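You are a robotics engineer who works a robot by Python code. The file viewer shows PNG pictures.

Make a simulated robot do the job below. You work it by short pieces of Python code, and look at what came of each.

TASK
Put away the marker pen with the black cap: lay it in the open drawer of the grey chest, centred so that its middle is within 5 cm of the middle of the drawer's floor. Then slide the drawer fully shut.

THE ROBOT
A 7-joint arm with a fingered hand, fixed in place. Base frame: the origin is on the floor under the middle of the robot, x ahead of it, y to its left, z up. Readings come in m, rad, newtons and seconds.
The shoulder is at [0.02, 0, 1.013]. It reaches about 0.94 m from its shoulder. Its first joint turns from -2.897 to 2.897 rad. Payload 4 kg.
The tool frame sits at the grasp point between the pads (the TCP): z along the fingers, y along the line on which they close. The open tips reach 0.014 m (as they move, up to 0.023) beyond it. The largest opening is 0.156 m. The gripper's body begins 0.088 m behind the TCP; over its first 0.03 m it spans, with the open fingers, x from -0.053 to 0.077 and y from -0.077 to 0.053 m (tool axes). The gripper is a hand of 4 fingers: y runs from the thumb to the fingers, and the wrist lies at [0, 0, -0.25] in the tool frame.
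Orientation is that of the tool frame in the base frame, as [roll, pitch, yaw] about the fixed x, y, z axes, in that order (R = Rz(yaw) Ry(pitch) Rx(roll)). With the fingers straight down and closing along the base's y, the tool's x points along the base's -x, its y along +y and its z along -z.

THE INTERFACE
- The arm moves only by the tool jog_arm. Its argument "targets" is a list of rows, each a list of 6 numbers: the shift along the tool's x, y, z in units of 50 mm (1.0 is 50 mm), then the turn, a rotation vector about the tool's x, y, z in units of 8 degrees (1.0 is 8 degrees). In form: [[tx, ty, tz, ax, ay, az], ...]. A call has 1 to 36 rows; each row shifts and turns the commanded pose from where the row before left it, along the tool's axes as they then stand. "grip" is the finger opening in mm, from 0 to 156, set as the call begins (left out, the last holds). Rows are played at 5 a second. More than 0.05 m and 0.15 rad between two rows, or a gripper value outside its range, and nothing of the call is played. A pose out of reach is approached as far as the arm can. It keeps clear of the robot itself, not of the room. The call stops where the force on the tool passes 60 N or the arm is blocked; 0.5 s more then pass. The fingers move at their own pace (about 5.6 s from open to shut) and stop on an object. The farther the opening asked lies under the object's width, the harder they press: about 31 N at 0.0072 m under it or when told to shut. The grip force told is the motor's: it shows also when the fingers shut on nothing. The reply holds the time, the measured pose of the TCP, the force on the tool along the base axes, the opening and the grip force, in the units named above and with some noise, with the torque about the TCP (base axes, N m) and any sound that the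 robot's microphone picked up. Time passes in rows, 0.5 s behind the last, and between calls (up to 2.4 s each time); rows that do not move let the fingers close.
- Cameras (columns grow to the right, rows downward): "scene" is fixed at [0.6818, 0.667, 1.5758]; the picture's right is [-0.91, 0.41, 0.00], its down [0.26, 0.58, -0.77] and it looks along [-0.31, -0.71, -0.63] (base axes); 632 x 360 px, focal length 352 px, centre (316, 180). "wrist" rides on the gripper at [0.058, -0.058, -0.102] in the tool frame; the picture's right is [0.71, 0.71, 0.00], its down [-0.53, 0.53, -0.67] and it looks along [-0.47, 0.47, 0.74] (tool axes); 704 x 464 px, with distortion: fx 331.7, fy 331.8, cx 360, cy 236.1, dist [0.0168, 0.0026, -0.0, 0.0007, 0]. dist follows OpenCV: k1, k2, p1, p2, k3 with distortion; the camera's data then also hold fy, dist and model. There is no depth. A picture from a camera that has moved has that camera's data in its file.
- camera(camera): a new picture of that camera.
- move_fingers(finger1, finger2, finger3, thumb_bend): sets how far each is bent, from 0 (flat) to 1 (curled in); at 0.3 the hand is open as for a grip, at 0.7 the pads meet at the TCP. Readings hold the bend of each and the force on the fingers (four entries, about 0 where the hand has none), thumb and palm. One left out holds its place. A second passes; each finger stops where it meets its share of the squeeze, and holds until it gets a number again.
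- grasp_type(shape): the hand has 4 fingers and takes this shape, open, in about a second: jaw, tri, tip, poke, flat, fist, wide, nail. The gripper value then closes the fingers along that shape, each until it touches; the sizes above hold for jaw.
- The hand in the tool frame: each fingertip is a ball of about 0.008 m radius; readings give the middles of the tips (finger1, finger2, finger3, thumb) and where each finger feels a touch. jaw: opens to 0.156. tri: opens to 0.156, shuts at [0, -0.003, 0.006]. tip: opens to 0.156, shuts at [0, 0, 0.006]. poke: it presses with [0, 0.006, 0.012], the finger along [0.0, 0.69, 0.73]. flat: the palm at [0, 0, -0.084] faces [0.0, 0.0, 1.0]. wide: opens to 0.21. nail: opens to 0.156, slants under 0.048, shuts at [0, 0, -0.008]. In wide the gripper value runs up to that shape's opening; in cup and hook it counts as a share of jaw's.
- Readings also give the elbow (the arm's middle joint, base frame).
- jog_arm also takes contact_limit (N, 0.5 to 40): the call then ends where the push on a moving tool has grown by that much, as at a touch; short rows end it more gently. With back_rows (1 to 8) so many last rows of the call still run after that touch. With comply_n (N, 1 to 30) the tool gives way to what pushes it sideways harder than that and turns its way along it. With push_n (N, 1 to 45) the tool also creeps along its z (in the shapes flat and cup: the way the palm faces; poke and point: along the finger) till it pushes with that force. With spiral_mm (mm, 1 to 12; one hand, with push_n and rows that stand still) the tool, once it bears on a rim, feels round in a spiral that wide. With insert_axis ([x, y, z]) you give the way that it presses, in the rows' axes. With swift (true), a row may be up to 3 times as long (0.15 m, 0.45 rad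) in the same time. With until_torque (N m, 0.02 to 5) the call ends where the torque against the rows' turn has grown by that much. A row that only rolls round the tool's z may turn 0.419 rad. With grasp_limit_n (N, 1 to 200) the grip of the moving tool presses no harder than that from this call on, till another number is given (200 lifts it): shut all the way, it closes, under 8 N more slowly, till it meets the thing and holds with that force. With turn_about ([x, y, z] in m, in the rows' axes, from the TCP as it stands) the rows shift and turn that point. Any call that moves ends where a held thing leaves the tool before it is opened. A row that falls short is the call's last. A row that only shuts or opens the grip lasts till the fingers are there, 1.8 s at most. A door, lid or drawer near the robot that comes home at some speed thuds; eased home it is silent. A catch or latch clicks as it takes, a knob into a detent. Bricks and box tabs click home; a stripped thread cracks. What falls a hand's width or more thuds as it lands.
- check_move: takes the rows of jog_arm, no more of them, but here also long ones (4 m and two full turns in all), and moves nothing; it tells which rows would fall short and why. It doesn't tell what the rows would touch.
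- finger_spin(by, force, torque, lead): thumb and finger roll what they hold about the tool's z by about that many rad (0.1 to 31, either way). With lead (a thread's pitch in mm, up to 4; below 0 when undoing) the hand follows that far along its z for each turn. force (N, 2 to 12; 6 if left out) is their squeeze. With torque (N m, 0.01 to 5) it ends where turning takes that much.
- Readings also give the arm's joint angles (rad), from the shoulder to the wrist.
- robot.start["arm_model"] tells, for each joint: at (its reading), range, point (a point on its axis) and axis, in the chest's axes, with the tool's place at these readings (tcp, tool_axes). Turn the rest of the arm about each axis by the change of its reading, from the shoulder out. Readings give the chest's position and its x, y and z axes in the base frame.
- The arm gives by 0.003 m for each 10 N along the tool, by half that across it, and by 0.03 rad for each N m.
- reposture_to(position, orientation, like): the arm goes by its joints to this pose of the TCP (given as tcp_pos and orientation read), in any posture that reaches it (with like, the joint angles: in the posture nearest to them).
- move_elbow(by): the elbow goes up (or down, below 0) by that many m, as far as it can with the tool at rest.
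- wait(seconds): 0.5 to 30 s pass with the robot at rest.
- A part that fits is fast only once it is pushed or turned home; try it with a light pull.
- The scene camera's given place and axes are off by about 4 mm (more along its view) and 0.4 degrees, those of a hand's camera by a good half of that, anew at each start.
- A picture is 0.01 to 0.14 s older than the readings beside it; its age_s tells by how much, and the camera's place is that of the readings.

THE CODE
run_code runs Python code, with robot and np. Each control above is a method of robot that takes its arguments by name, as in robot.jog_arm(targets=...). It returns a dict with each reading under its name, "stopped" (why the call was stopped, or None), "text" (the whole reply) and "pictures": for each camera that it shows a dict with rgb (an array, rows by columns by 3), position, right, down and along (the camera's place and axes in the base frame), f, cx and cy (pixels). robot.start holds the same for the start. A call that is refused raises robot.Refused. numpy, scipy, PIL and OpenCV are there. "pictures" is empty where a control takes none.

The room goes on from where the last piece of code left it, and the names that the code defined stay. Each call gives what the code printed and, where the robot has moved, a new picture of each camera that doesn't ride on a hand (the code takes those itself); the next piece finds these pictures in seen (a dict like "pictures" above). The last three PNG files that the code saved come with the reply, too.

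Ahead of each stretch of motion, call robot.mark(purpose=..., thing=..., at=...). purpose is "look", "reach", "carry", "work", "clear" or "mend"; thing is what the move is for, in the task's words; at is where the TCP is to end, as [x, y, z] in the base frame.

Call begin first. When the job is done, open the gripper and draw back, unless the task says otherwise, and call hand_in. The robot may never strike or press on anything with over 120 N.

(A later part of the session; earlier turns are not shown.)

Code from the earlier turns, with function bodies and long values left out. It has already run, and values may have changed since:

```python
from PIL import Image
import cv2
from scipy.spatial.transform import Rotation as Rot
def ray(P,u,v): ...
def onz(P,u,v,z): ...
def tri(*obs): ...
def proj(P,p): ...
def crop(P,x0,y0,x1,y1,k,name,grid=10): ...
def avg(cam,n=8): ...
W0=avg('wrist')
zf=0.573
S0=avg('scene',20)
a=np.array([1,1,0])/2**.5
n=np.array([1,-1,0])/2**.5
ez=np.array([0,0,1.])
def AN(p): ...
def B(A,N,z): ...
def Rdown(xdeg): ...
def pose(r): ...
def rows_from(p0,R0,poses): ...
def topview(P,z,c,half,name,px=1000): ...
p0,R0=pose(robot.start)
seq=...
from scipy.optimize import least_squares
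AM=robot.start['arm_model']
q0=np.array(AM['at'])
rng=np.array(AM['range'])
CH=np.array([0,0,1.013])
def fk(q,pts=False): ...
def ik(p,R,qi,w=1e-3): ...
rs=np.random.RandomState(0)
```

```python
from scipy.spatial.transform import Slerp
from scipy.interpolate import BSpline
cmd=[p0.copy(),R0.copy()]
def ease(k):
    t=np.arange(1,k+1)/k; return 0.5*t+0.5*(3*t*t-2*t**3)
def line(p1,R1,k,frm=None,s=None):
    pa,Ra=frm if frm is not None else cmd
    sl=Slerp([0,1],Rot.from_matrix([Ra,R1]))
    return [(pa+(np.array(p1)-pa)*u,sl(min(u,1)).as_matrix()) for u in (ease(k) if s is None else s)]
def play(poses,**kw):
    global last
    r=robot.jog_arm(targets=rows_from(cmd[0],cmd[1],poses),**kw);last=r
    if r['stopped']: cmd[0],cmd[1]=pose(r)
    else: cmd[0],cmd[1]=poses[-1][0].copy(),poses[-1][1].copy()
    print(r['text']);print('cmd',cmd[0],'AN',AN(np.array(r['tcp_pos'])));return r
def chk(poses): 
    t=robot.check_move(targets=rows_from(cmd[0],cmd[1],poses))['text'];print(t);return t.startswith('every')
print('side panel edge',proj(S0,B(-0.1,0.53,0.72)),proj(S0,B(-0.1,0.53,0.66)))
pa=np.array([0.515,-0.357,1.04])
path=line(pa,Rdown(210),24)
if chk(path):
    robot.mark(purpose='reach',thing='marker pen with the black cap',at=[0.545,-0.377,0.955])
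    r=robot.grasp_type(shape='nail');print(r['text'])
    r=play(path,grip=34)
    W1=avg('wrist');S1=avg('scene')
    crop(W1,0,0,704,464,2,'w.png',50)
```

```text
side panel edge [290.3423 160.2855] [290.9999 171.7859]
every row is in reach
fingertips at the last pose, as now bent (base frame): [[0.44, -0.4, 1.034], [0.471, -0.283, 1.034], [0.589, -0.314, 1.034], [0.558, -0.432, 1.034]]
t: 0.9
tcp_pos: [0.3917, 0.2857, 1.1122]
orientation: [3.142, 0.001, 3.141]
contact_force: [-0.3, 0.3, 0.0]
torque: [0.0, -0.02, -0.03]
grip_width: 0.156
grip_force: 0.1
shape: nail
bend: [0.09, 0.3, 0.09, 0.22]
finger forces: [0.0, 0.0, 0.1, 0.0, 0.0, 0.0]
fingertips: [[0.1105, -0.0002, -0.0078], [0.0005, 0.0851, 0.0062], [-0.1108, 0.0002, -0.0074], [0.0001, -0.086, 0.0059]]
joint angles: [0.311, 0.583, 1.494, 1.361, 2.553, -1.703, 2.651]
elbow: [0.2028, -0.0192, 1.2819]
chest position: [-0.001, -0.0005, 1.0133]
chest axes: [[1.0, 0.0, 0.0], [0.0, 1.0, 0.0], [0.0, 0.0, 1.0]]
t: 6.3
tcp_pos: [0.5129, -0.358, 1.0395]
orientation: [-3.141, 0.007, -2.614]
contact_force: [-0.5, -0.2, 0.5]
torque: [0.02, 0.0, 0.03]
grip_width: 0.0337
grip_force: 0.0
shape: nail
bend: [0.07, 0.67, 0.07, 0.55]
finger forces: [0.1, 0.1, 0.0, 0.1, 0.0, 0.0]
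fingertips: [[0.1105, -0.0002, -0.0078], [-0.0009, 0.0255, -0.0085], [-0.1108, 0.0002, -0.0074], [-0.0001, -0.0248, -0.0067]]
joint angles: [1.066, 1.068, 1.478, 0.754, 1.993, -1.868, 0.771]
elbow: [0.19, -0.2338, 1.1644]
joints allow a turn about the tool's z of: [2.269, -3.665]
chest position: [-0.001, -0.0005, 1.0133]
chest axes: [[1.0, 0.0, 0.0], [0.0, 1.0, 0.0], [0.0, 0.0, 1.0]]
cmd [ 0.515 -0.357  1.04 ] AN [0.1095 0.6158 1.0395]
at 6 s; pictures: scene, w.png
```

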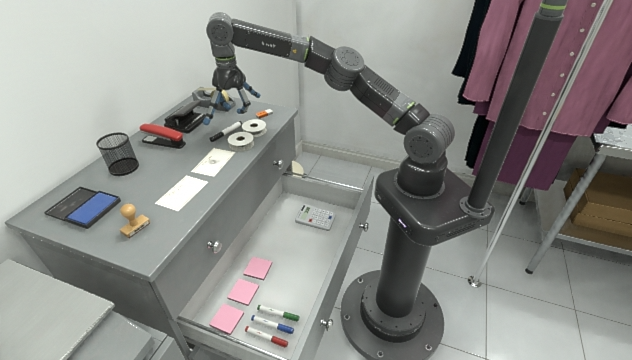

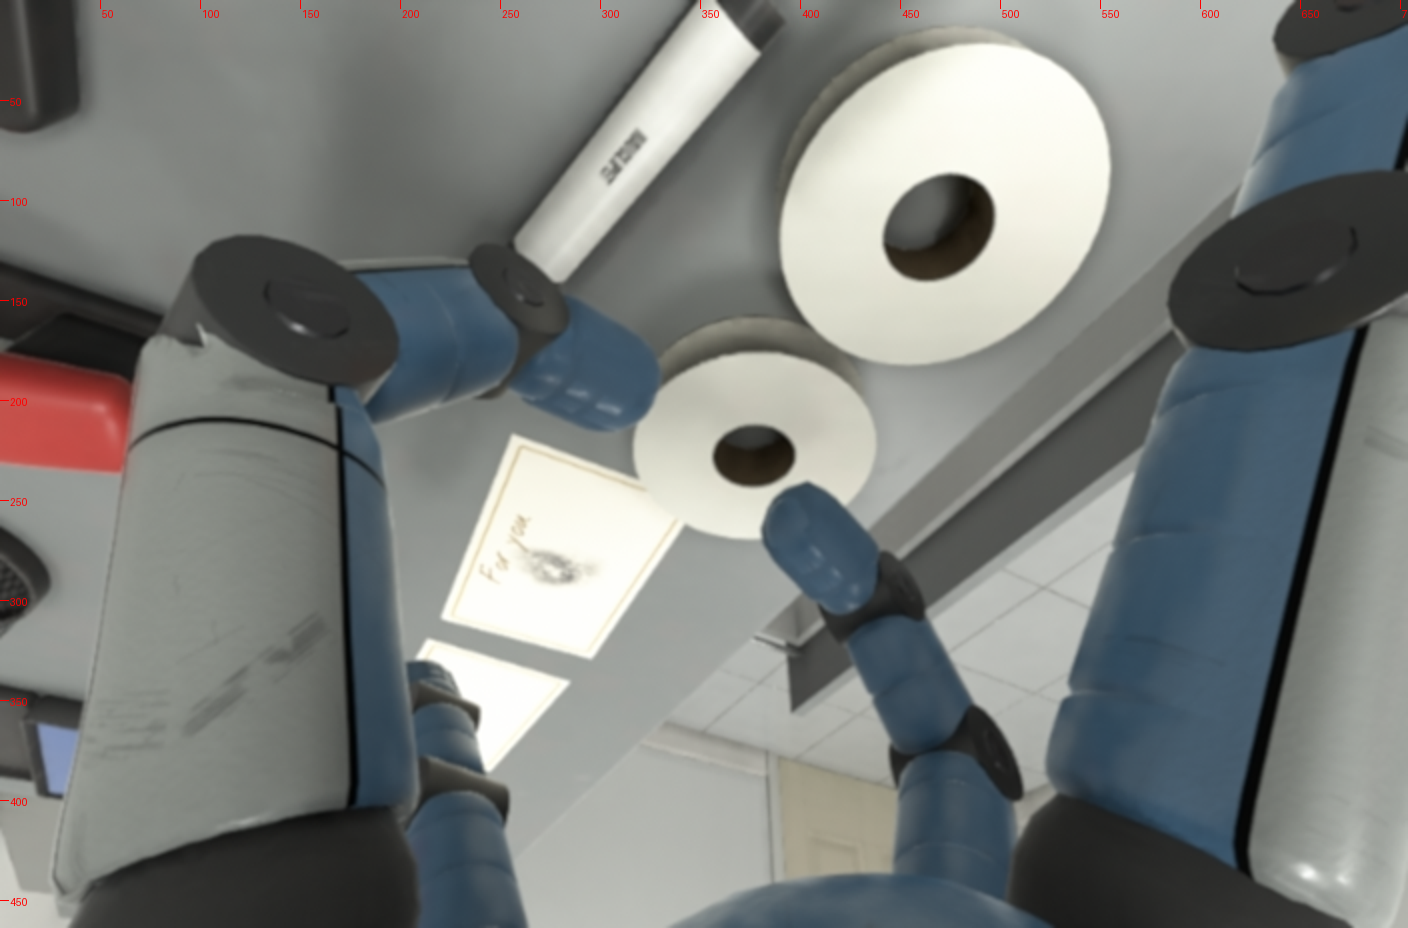

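```python
crop(S1,180,105,280,185,14,'a.png',5)
crop(S1,265,150,385,250,11,'b.png',5)
print(W1['position'],W1['along'])
for nme,s_,w_ in [('card1',(180+33.8,80+67.8),(513/2,434/2)),('card2',(180+10.8,80+91.6),(441/2,617/2)),('card3',(180+34.2,80+97),(592/2,658/2)),('spool1',(180+74,80+45.2),(939/2,227/2)),('spool2',(180+60.6,80+58.4),(754/2,455/2)),('cardB',(625/3,546/3),(570/2,681/2)),('cardB2',(561/3,526/3),(428/2,639/2))]:
    print(nme,tri((S1,*s_),(W1,*w_)))
topview(W1,0.959,(0.54,-0.36),0.12,'c.png')
```

```text
[ 0.4914 -0.4395  1.1398] [ 0.1733  0.6465 -0.743 ]
card1 (array([ 0.6036, -0.3105,  0.9483]), [0.0015, 0.0015])
card2 (array([ 0.6889, -0.2158,  0.9478]), [0.0016, 0.0016])
card3 (array([ 0.6322, -0.1633,  0.9475]), [0.0017, 0.0017])
spool1 (array([ 0.4545, -0.3588,  0.9682]), [0.0001, 0.0001])
spool2 (array([ 0.5174, -0.2956,  0.9692]), [0.0007, 0.0007])
cardB (array([ 0.6516, -0.1467,  0.9482]), [0.0017, 0.0017])
cardB2 (array([ 0.7023, -0.2024,  0.9487]), [0.0027, 0.0027])
at 6 s; pictures: a.png, b.png, c.png
```

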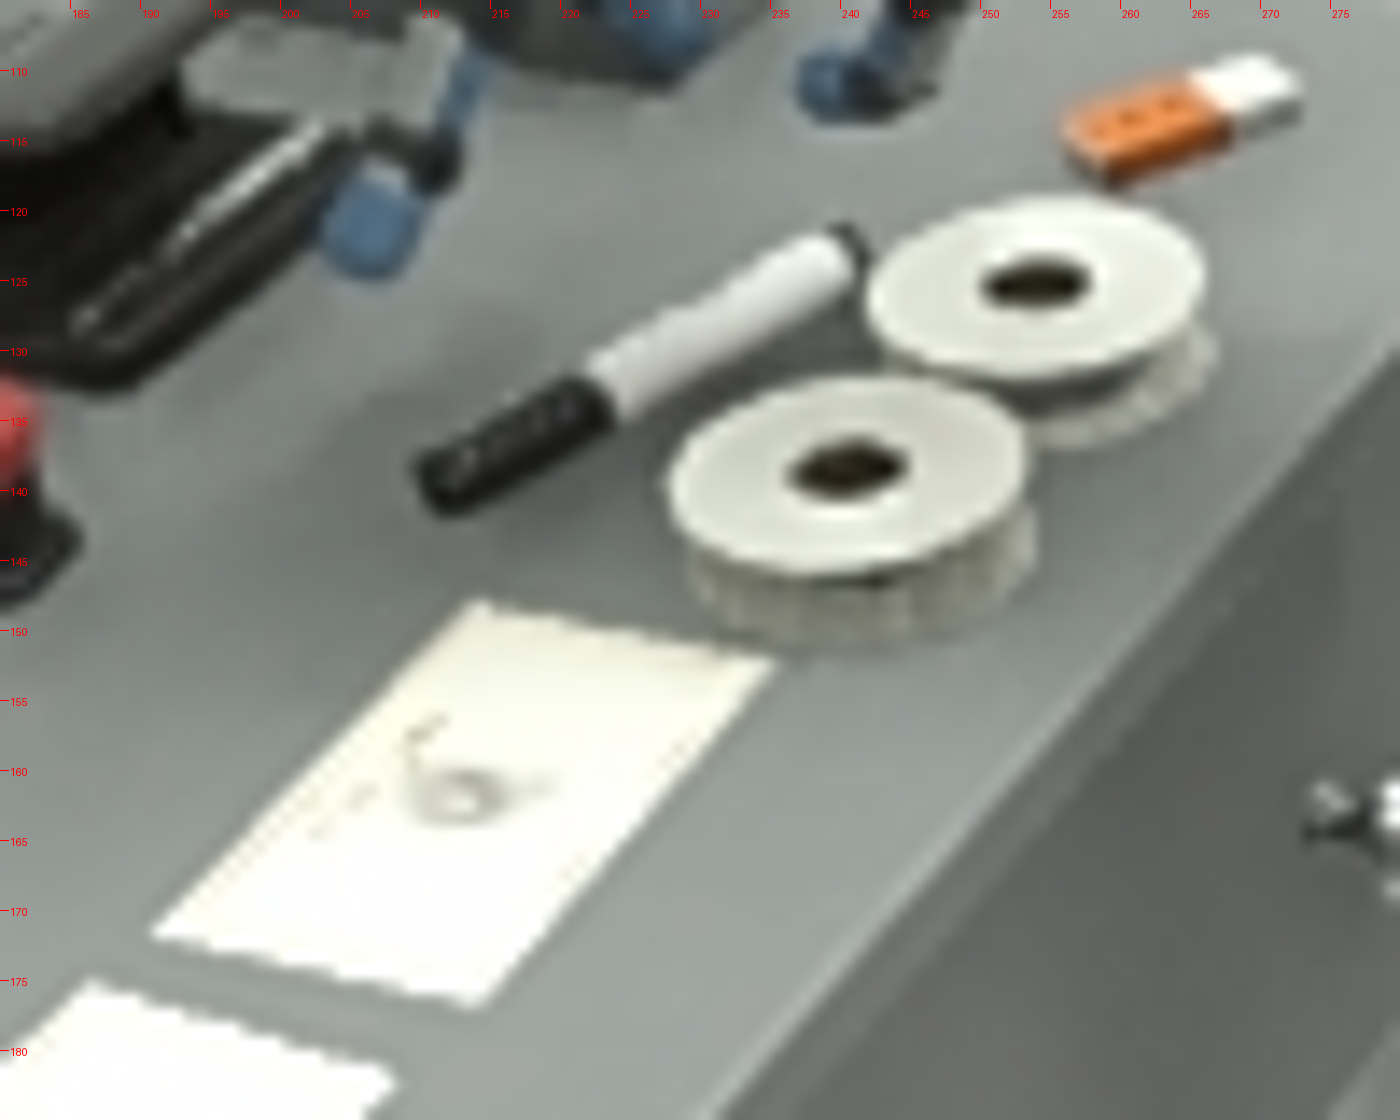

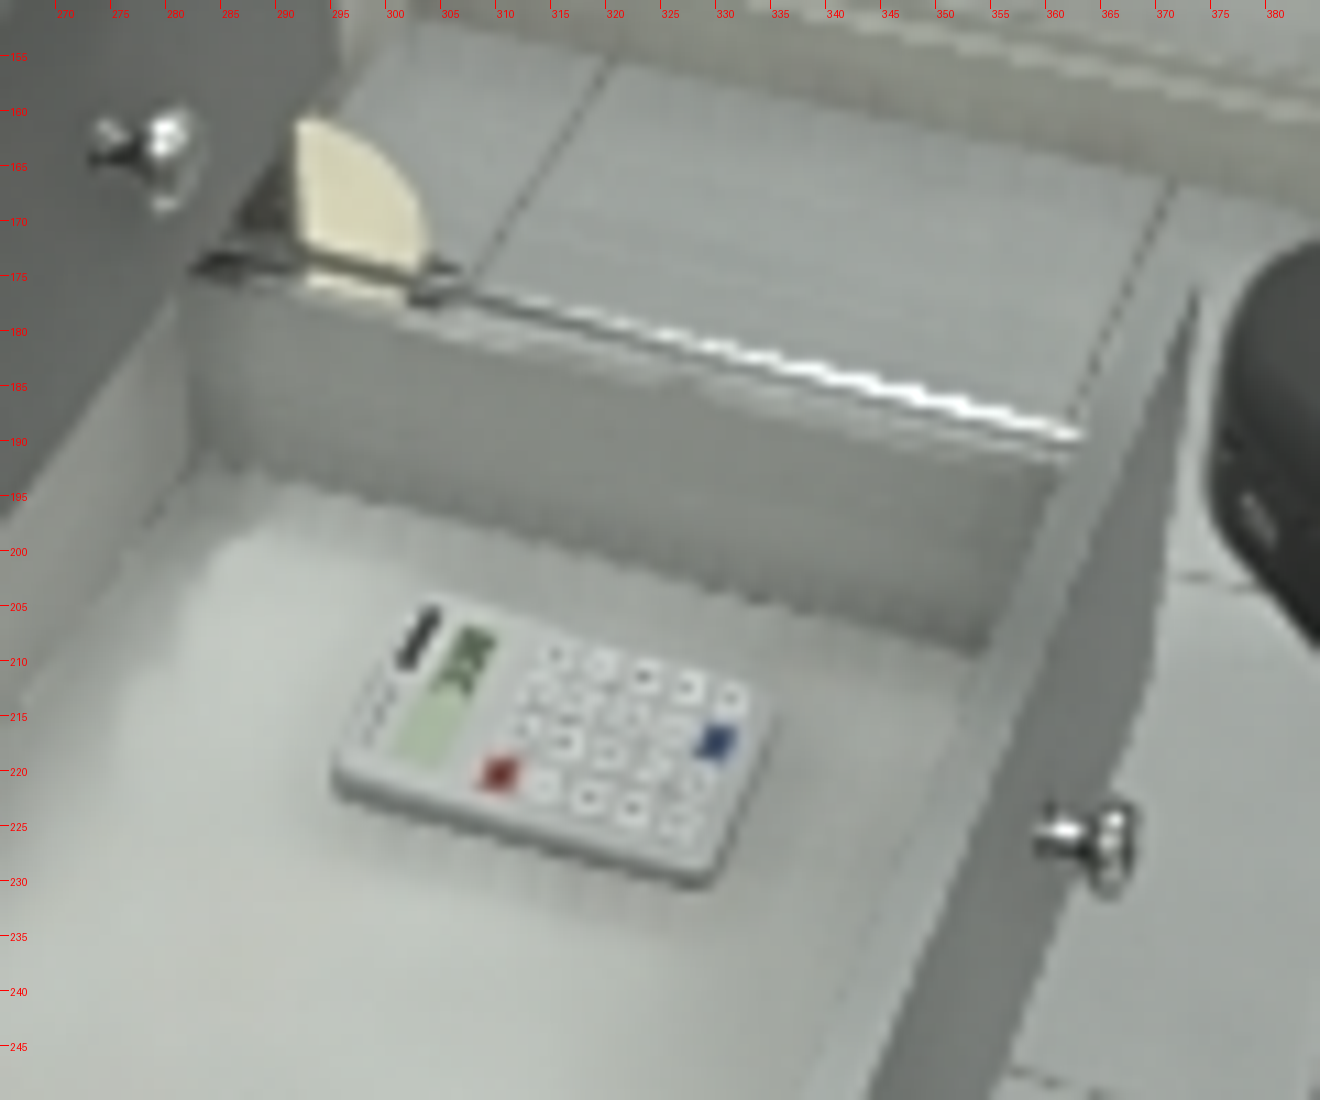

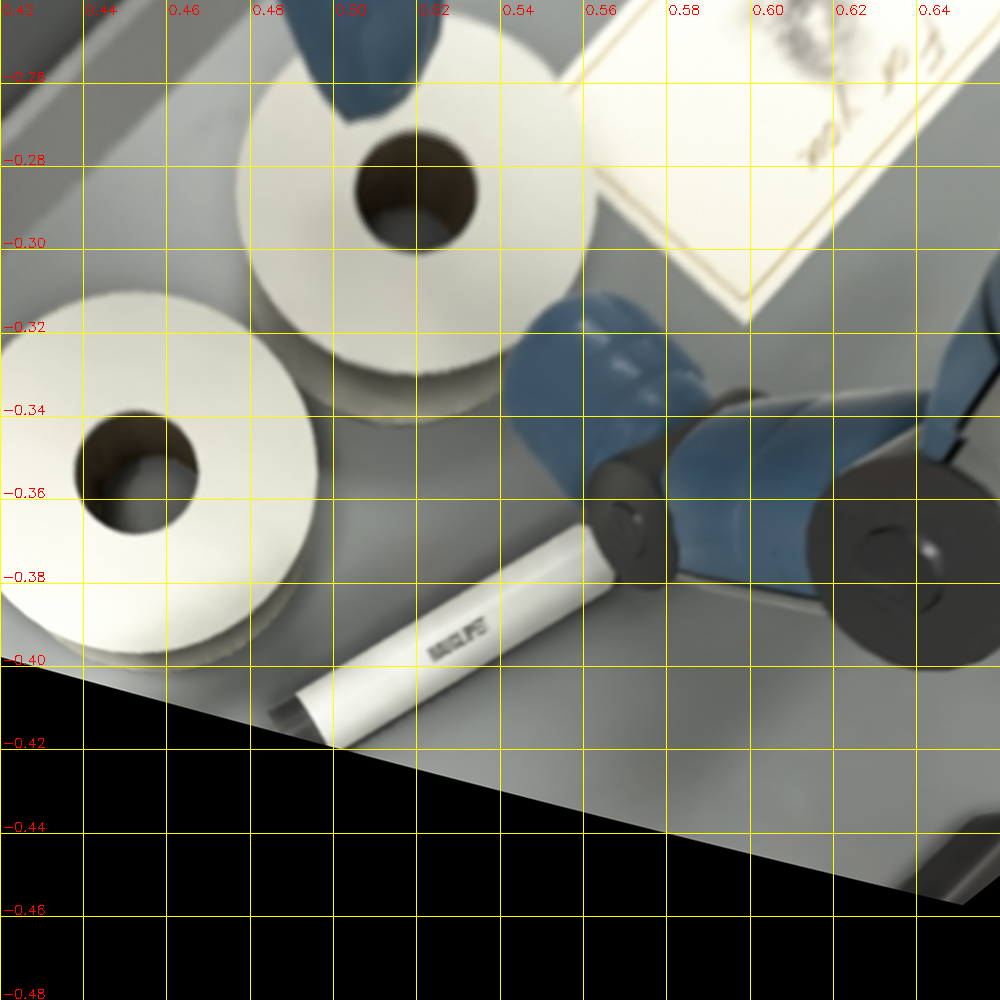

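```python
pm,Rm=pose(last)
def ontool(P,u,v,pm,Rm,ax=0,val=0):
    o,d=ray(P,u,v);o=Rm.T@(o-pm);d=Rm.T@d
    return o+d*(val-o[ax])/d[ax]
for nme,(u,v),val in [('thumb j1',(523,288),0.009),('thumb j2',(305,308),0.011),('thumb tip',(655,400),0),('f2 tip',(790,495),0),('f2 j1',(907,585),0.009),('f2 j2',(995,752),0.011)]:
    print(nme,ontool(W1,u/2,v/2,pm,Rm,0,val))
print('f1 j2',ontool(W1,1295/2,255/2,pm,Rm,1,-0.011),'f1 j1',ontool(W1,1348/2,2/2,pm,Rm,1,-0.009))
zc=0.9555
e1=[onz(W1,u/2,v/2,zc) for u,v in [(514,241),(696,2)]];e2=[onz(W1,u/2,v/2,zc) for u,v in [(566,281),(760,52)]]
print(e1,e2)
d=(e1[0]-e1[1])+(e2[0]-e2[1]);d/=np.linalg.norm(d);print(np.degrees(np.arctan2(d[1],d[0])))
pr=np.cross(ez,d);print([x@pr for x in e1+e2])
c1,c2=onz(S1,210.8,140,zc),onz(S1,241,122.7,zc);print(c1,c2,np.linalg.norm(c1-c2),c1@d,c2@d,c1@pr,c2@pr)
print('tail',onz(W1,775/2,5/2,zc)@d,'white end',onz(W1,738/2,26/2,zc+.008)@d, 'eraser',onz(S1,258,118.5,0.947),onz(S1,256,114,0.957))
```

```text
thumb j1 [ 0.009  -0.0488 -0.0135]
thumb j2 [ 0.011  -0.0656 -0.0447]
thumb tip [ 0.     -0.0174 -0.0006]
f2 tip [0.     0.0207 0.0023]
f2 j1 [ 0.009   0.0454 -0.0133]
f2 j2 [ 0.011   0.0579 -0.0449]
f1 j2 [ 0.0751 -0.011  -0.0492] f1 j1 [ 0.0952 -0.009  -0.0205]
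[array([ 0.5685, -0.3794,  0.9555]), array([ 0.503 , -0.4194,  0.9555])] [array([ 0.5591, -0.3645,  0.9555]), array([ 0.491 , -0.4063,  0.9555])]
31.48441396024718
[np.float64(-0.6204293164905562), np.float64(-0.6203320883201116), np.float64(-0.6028010860972962), np.float64(-0.6028983142677409)]
[ 0.6031 -0.3468  0.9555] [ 0.4863 -0.4148  0.9555] 0.13520570539223645 0.33323885839524536 0.19806665207077637 -0.6107136385057825 -0.6077040857171743
tail 0.19791250020715775 white end 0.2057807410840346 eraser [ 0.4206 -0.4339  0.947 ] [ 0.4219 -0.4506  0.957 ]
at 6 s; pictures: none, as the robot has not moved
```

```python
g=0.2575*d+(-0.611)*pr; Rg=Rdown(211.5); print(g)
robot.mark(purpose='reach',thing='marker pen with the black cap',at=[float(g[0]),float(g[1]),0.948])
r=play(line([g[0],g[1],0.985],Rg,7),grip=28)
W2=avg('wrist');S2=avg('scene')
crop(W2,0,0,704,464,2,'w.png',50);topview(W2,0.9555,(0.54,-0.37),0.1,'c.png');crop(S2,170,85,290,175,11,'a.png',5)
```

```text
[ 0.5387 -0.3866  0.    ]
t: 8.4
tcp_pos: [0.5394, -0.3862, 0.9858]
orientation: [3.14, 0.004, -2.587]
contact_force: [-0.2, 0.0, -0.1]
torque: [0.01, -0.03, -0.01]
grip_width: 0.0284
grip_force: 0.1
shape: nail
bend: [0.02, 0.68, 0.05, 0.57]
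finger forces: [0.1, 0.0, 0.1, 0.0, 0.0, 0.0]
fingertips: [[0.1152, 0.0001, -0.0112], [0.0001, 0.0222, -0.0072], [-0.1123, -0.001, -0.0091], [0.0003, -0.0219, -0.0082]]
joint angles: [0.955, 1.173, 1.405, 0.567, 1.929, -1.817, 0.642]
elbow: [0.2265, -0.2251, 1.1335]
joints allow a turn about the tool's z of: [2.269, -3.665]
chest position: [-0.001, -0.0005, 1.0133]
chest axes: [[1.0, 0.0, 0.0], [0.0, 1.0, 0.0], [0.0, 0.0, 1.0]]
cmd [ 0.5387 -0.3866  0.985 ] AN [0.1083 0.6545 0.9858]
at 8 s; pictures: scene, w.png, c.png, a.png
```

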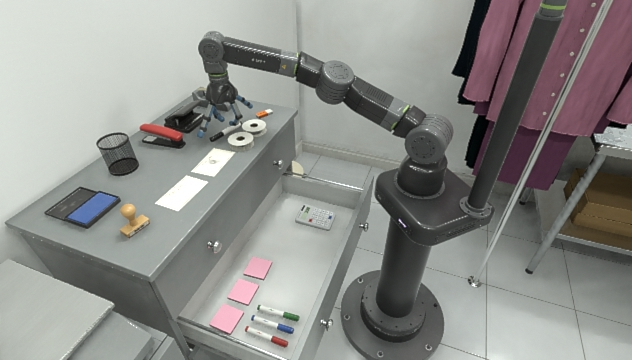

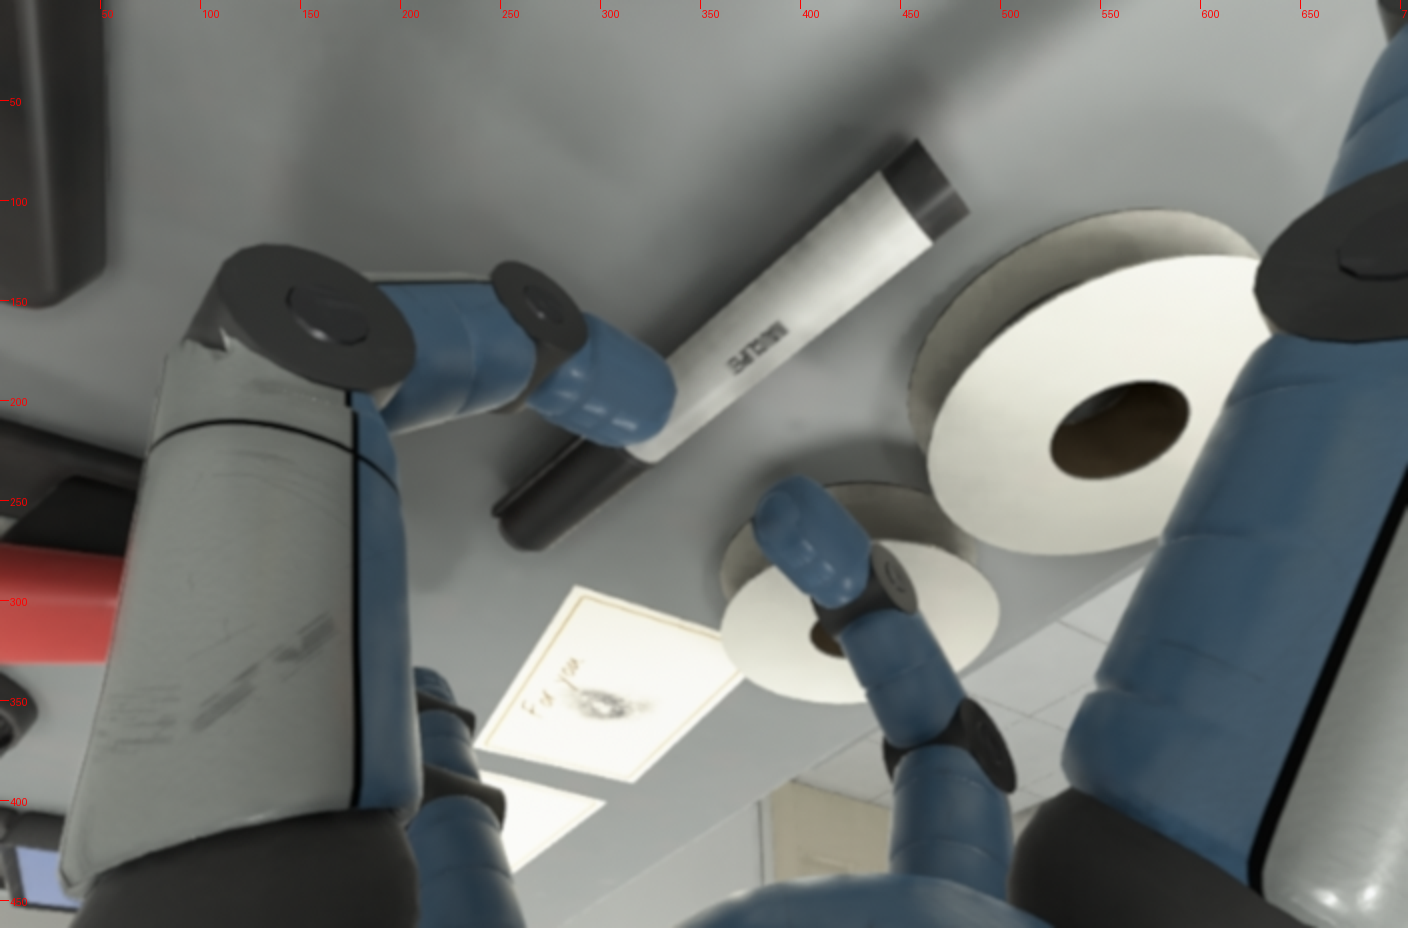

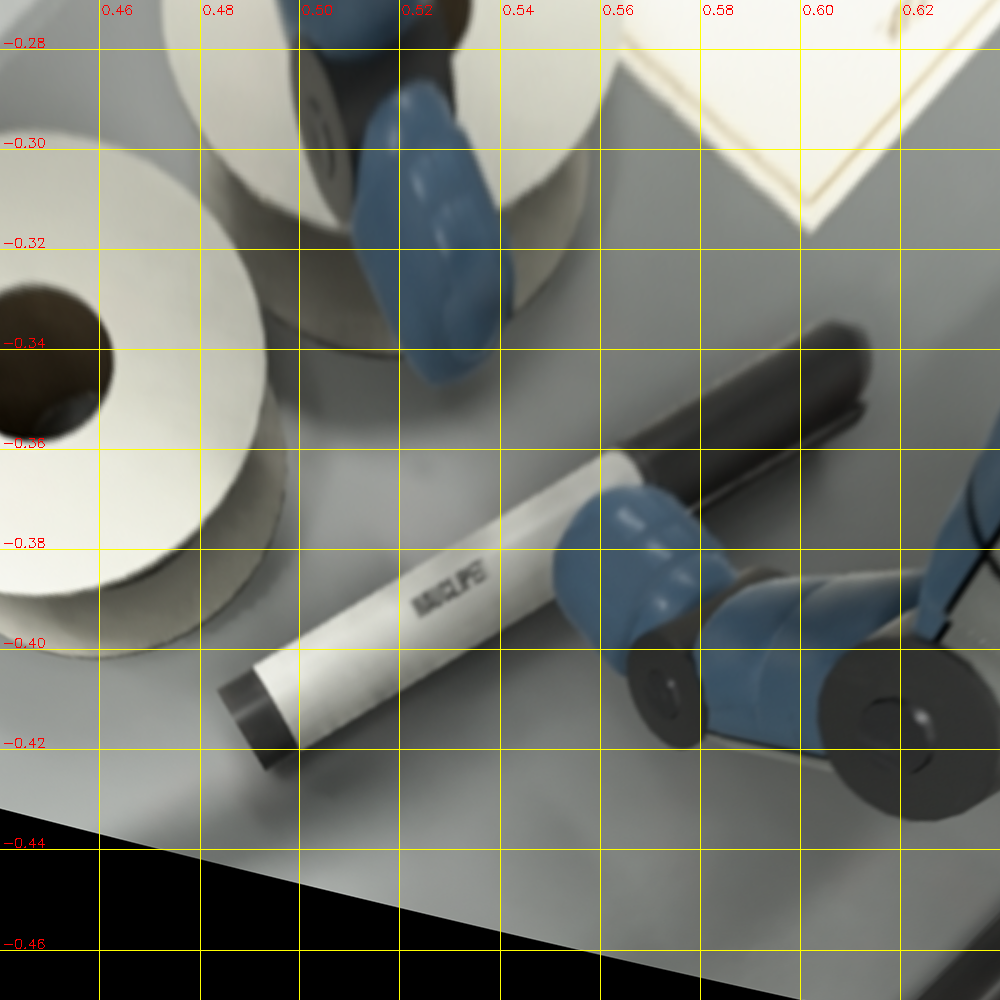

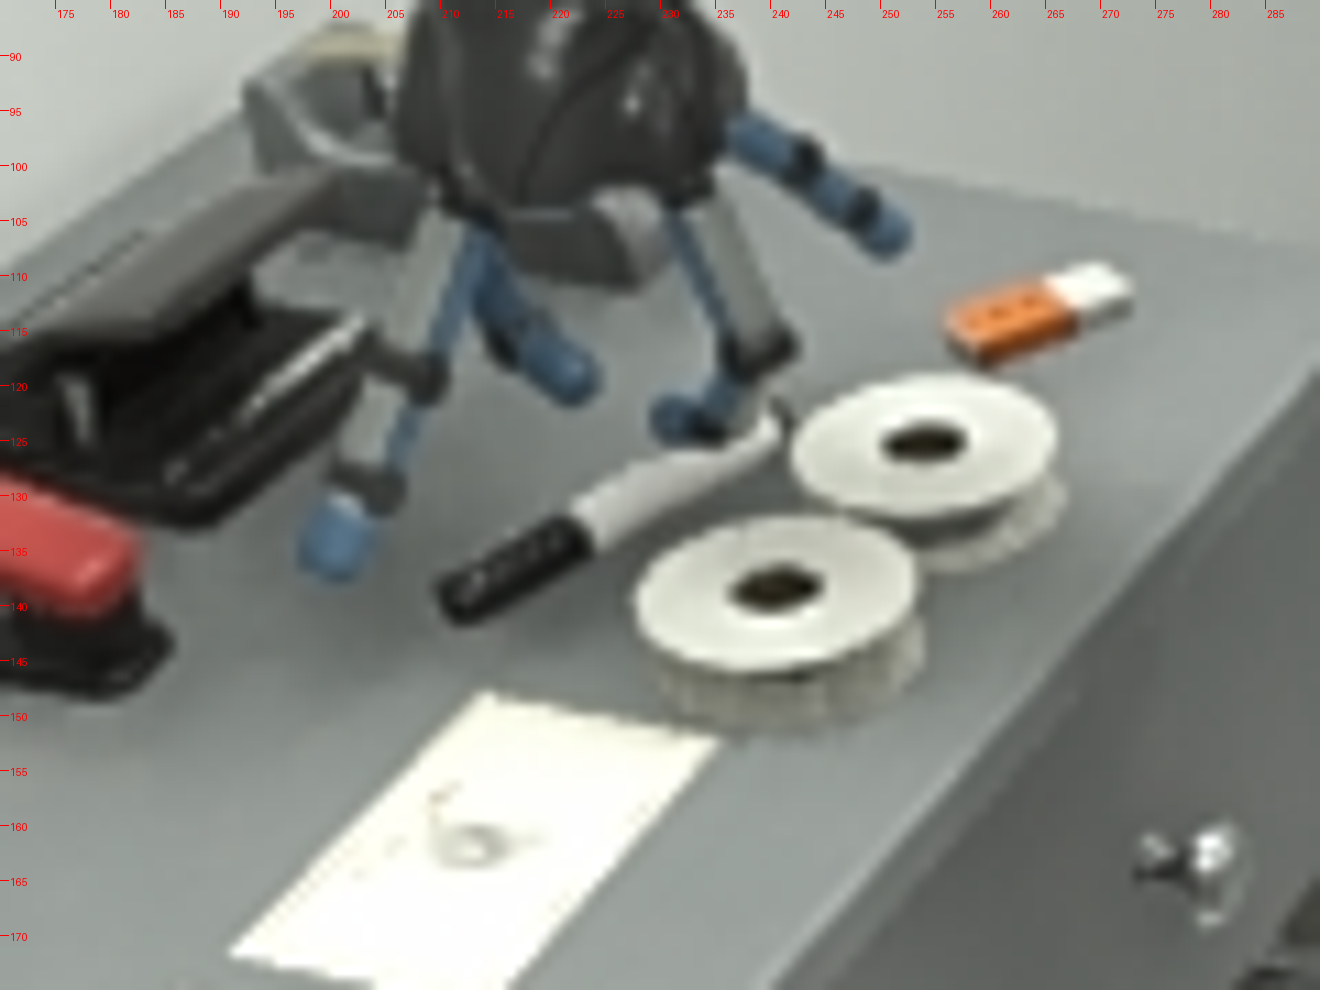

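```python
print('card',tri((W1,513/2,434/2),(W2,576/2,585/2)),tri((W1,592/2,658/2),(W2,634/2,782/2)),tri((S1,213.8,147.8),(W2,576/2,585/2)))
print('logo',tri((W1,623/2,157/2),(W2,757/2,348/2)))
pm,Rm=pose(last)
for u,v in [(668,358),(880,171),(655,462),(933,243)]: print(ontool(W2,u/2,v/2,pm,Rm,2,pm[2]-0.9555))
g2=g+0.0005*pr
r=play(line([g2[0],g2[1],0.953],Rg,5,s=np.arange(1,6)/5)+line([g2[0],g2[1],0.941],Rg,6,frm=(np.array([g2[0],g2[1],0.953]),Rg),s=np.arange(1,7)/6),contact_limit=3)
W3=avg('wrist');S3=avg('scene')
crop(W3,0,0,704,464,2,'w.png',50);crop(S3,170,85,290,175,11,'a.png',5)
```

```text
card (array([ 0.6035, -0.313 ,  0.9521]), [0.0005, 0.0005]) (array([ 0.631 , -0.1701,  0.9526]), [0.0006, 0.0006]) (array([ 0.604 , -0.3094,  0.949 ]), [0.0018, 0.0018])
logo (array([ 0.5284, -0.3956,  0.9678]), [0.0004, 0.0004])
[-0.0071 -0.009   0.0303]
[ 0.0515 -0.008   0.0303]
[-0.0332  0.0098  0.0303]
[0.0508 0.011  0.0303]
t: 11.1
tcp_pos: [0.5392, -0.386, 0.9491]
orientation: [3.14, 0.004, -2.587]
contact_force: [-0.2, -0.4, 1.8]
torque: [0.03, -0.01, -0.01]
grip_width: 0.0277
grip_force: 0.0
shape: nail
bend: [0.02, 0.69, 0.05, 0.57]
finger forces: [0.0, 0.8, 0.1, 0.0, 0.7, 0.0]
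fingertips: [[0.1152, 0.0001, -0.0112], [0.0001, 0.0222, -0.0072], [-0.1123, -0.001, -0.0091], [0.0003, -0.0219, -0.0082]]
touch: [-, [-0.0004, 0.0201, 0.0001], -, [-0.0007, -0.0221, 0.0008]]
joint angles: [1.026, 1.204, 1.405, 0.709, 1.937, -1.744, 0.702]
elbow: [0.2117, -0.2405, 1.126]
joints allow a turn about the tool's z of: [2.269, -3.665]
chest position: [-0.001, -0.0005, 1.0133]
chest axes: [[1.0, 0.0, 0.0], [0.0, 1.0, 0.0], [0.0, 0.0, 1.0]]
stopped in row 9: the force on the tool changed by as much as was asked; the commanded pose now lies on the row's line, as far along as the tool got
cmd [ 0.5392 -0.386   0.9491] AN [0.1083 0.6542 0.9491]
at 11 s; pictures: scene, w.png, a.png
```

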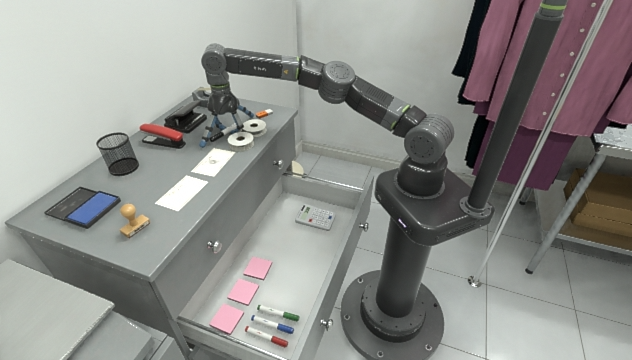

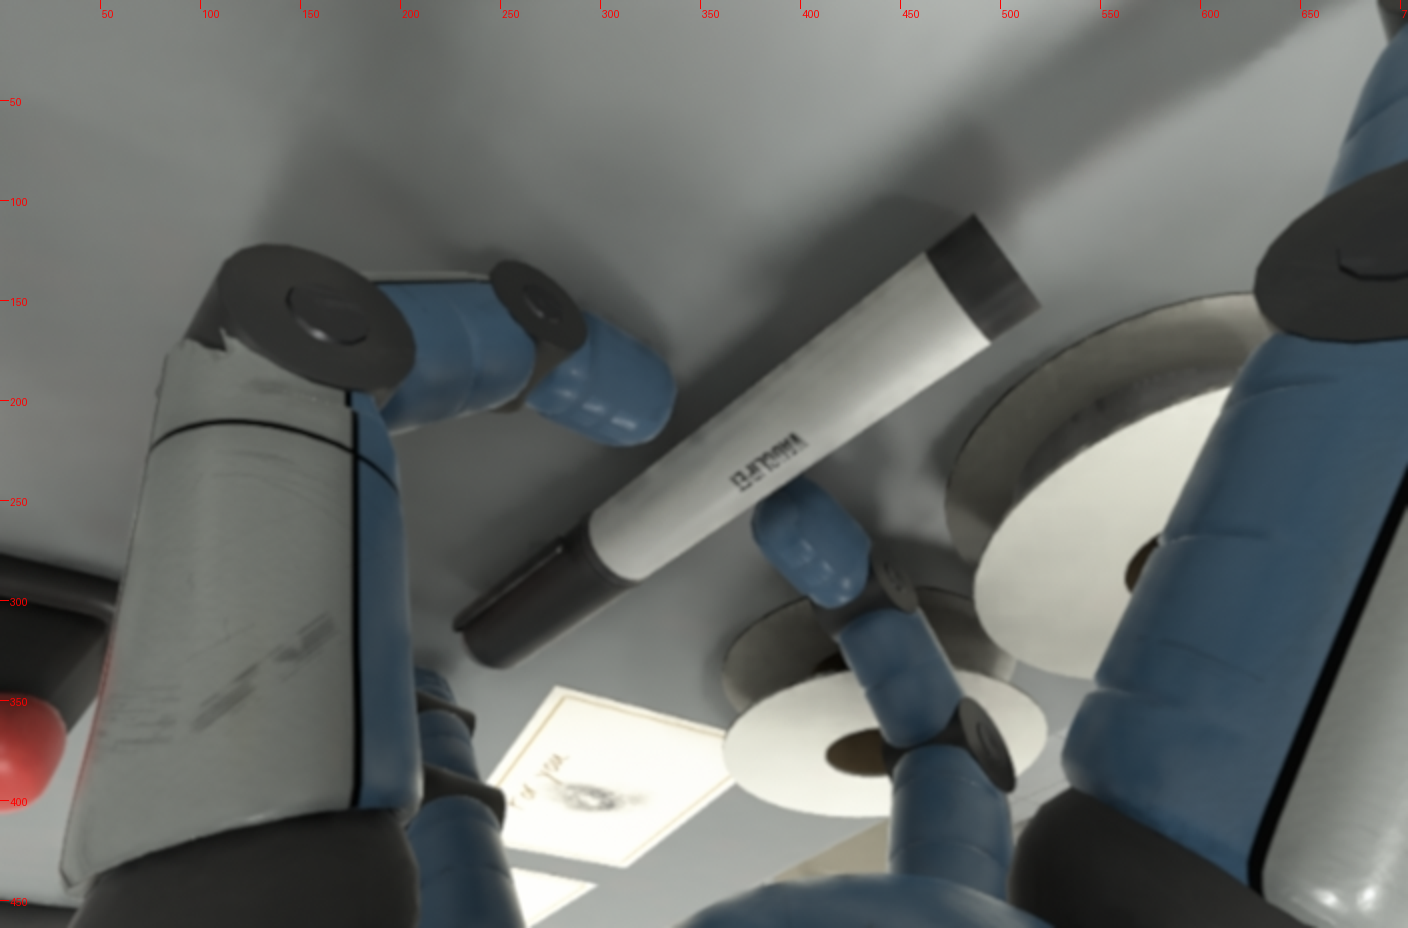

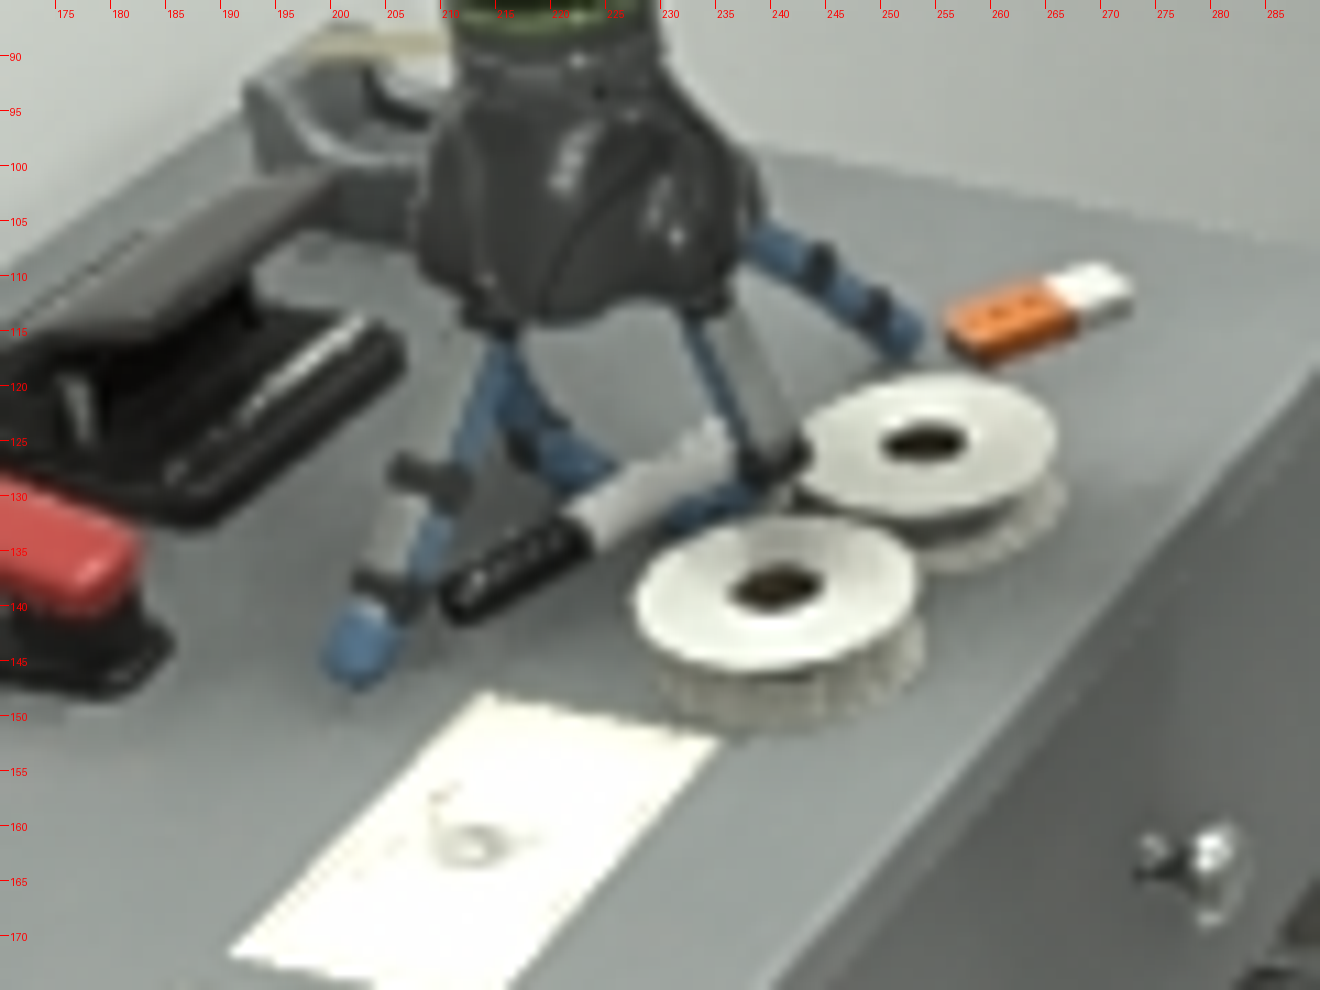

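```python
r=robot.jog_arm(targets=[[0]*6]*4,grip=0,grasp_limit_n=6,push_n=2);last=r;print(r['text'])
W4=avg('wrist',3);crop(W4,0,0,704,464,2,'w.png',50)
```

```text
t: 13.1
tcp_pos: [0.538, -0.3879, 0.9538]
orientation: [3.142, 0.004, -2.589]
contact_force: [0.5, -0.2, 5.3]
mean force: [-0.17, 0.29, 3.71]
torque: [0.0, 0.04, 0.0]
grip_width: 0.0145
grip_force: 5.6
shape: nail
bend: [0.11, 0.73, 0.13, 0.6]
finger forces: [2.9, 4.7, 2.8, 0.0, 4.8, 0.1]
fingertips: [[0.1067, 0.0, -0.004], [-0.0002, 0.014, -0.009], [-0.1048, 0.0001, -0.0039], [0.0004, -0.0146, -0.0076]]
touch: [[0.1069, 0.0006, 0.0019], [-0.0005, 0.0074, -0.0095], [-0.1055, -0.0005, 0.0038], [-0.0001, -0.0095, -0.0085]]
joint angles: [1.023, 1.203, 1.405, 0.7, 1.937, -1.747, 0.698]
elbow: [0.208, -0.2428, 1.1268]
joints allow a turn about the tool's z of: [2.269, -3.665]
chest position: [-0.0011, -0.0004, 1.0133]
chest axes: [[1.0, 0.0, 0.0001], [0.0, 1.0, -0.0001], [-0.0001, 0.0001, 1.0]]
at 13 s; pictures: scene, w.png
```

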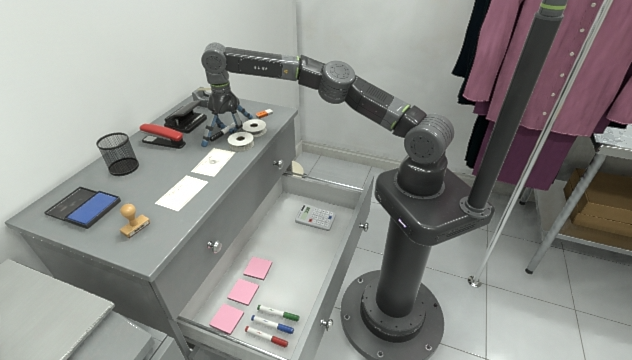

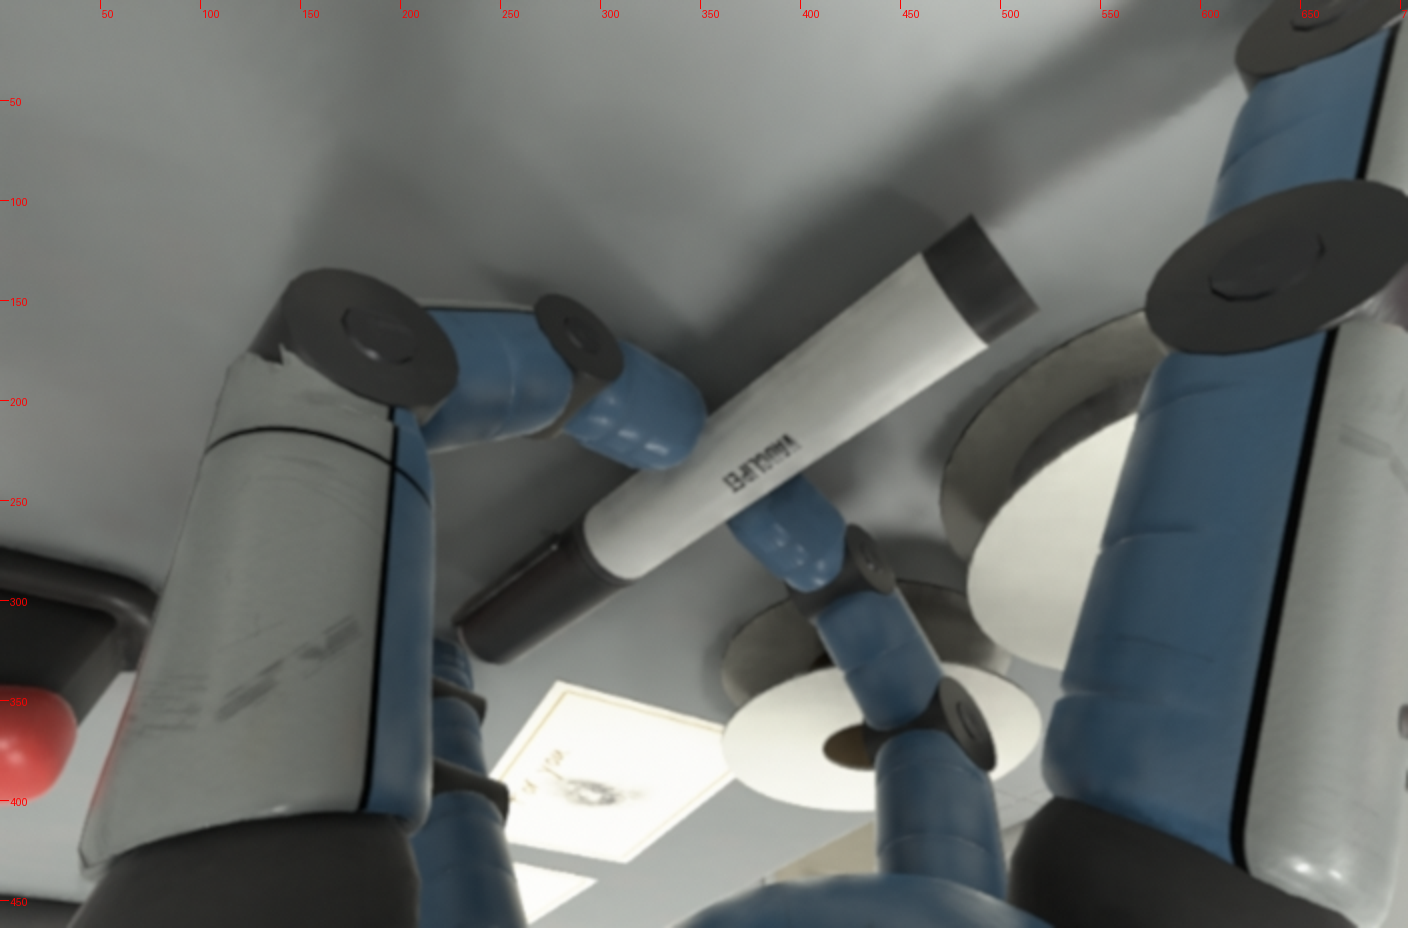

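```python
cmd[0],cmd[1]=pose(last)
robot.mark(purpose='carry',thing='marker pen with the black cap',at=[float(x) for x in B(0.274,0.372,0.58)])
pz=cmd[0].copy()
r=play([(pz+ez*h,cmd[1]) for h in (0.005,0.013,0.021,0.029,0.037,0.045)])
W5=avg('wrist',3);crop(W5,0,0,704,464,2,'w.png',50);S5=avg('scene');crop(S5,170,85,290,175,11,'a.png',5)
```

```text
t: 14.9
tcp_pos: [0.5411, -0.386, 0.9948]
orientation: [3.14, 0.006, -2.587]
contact_force: [-0.7, 0.3, 0.6]
torque: [0.02, -0.01, -0.02]
grip_width: 0.0145
grip_force: 6.1
shape: nail
bend: [0.22, 0.73, 0.26, 0.6]
finger forces: [0.0, 4.6, 0.8, 0.0, 4.8, 0.0]
fingertips: [[0.0947, 0.0007, 0.0036], [-0.0002, 0.014, -0.009], [-0.0913, -0.0005, 0.0052], [0.0004, -0.0146, -0.0076]]
touch: [-, [0.0007, 0.0081, -0.0087], [-0.0773, 0.0001, -0.0135], [-0.0002, -0.0089, -0.0085]]
joint angles: [0.901, 1.169, 1.386, 0.469, 1.923, -1.845, 0.599]
elbow: [0.239, -0.2165, 1.1354]
joints allow a turn about the tool's z of: [2.443, -3.491]
chest position: [-0.001, -0.0005, 1.0133]
chest axes: [[1.0, 0.0, 0.0], [0.0, 1.0, 0.0], [0.0, 0.0, 1.0]]
cmd [ 0.538  -0.3879  0.9988] AN [0.1097 0.6556 0.9948]
at 15 s; pictures: scene, w.png, a.png
```

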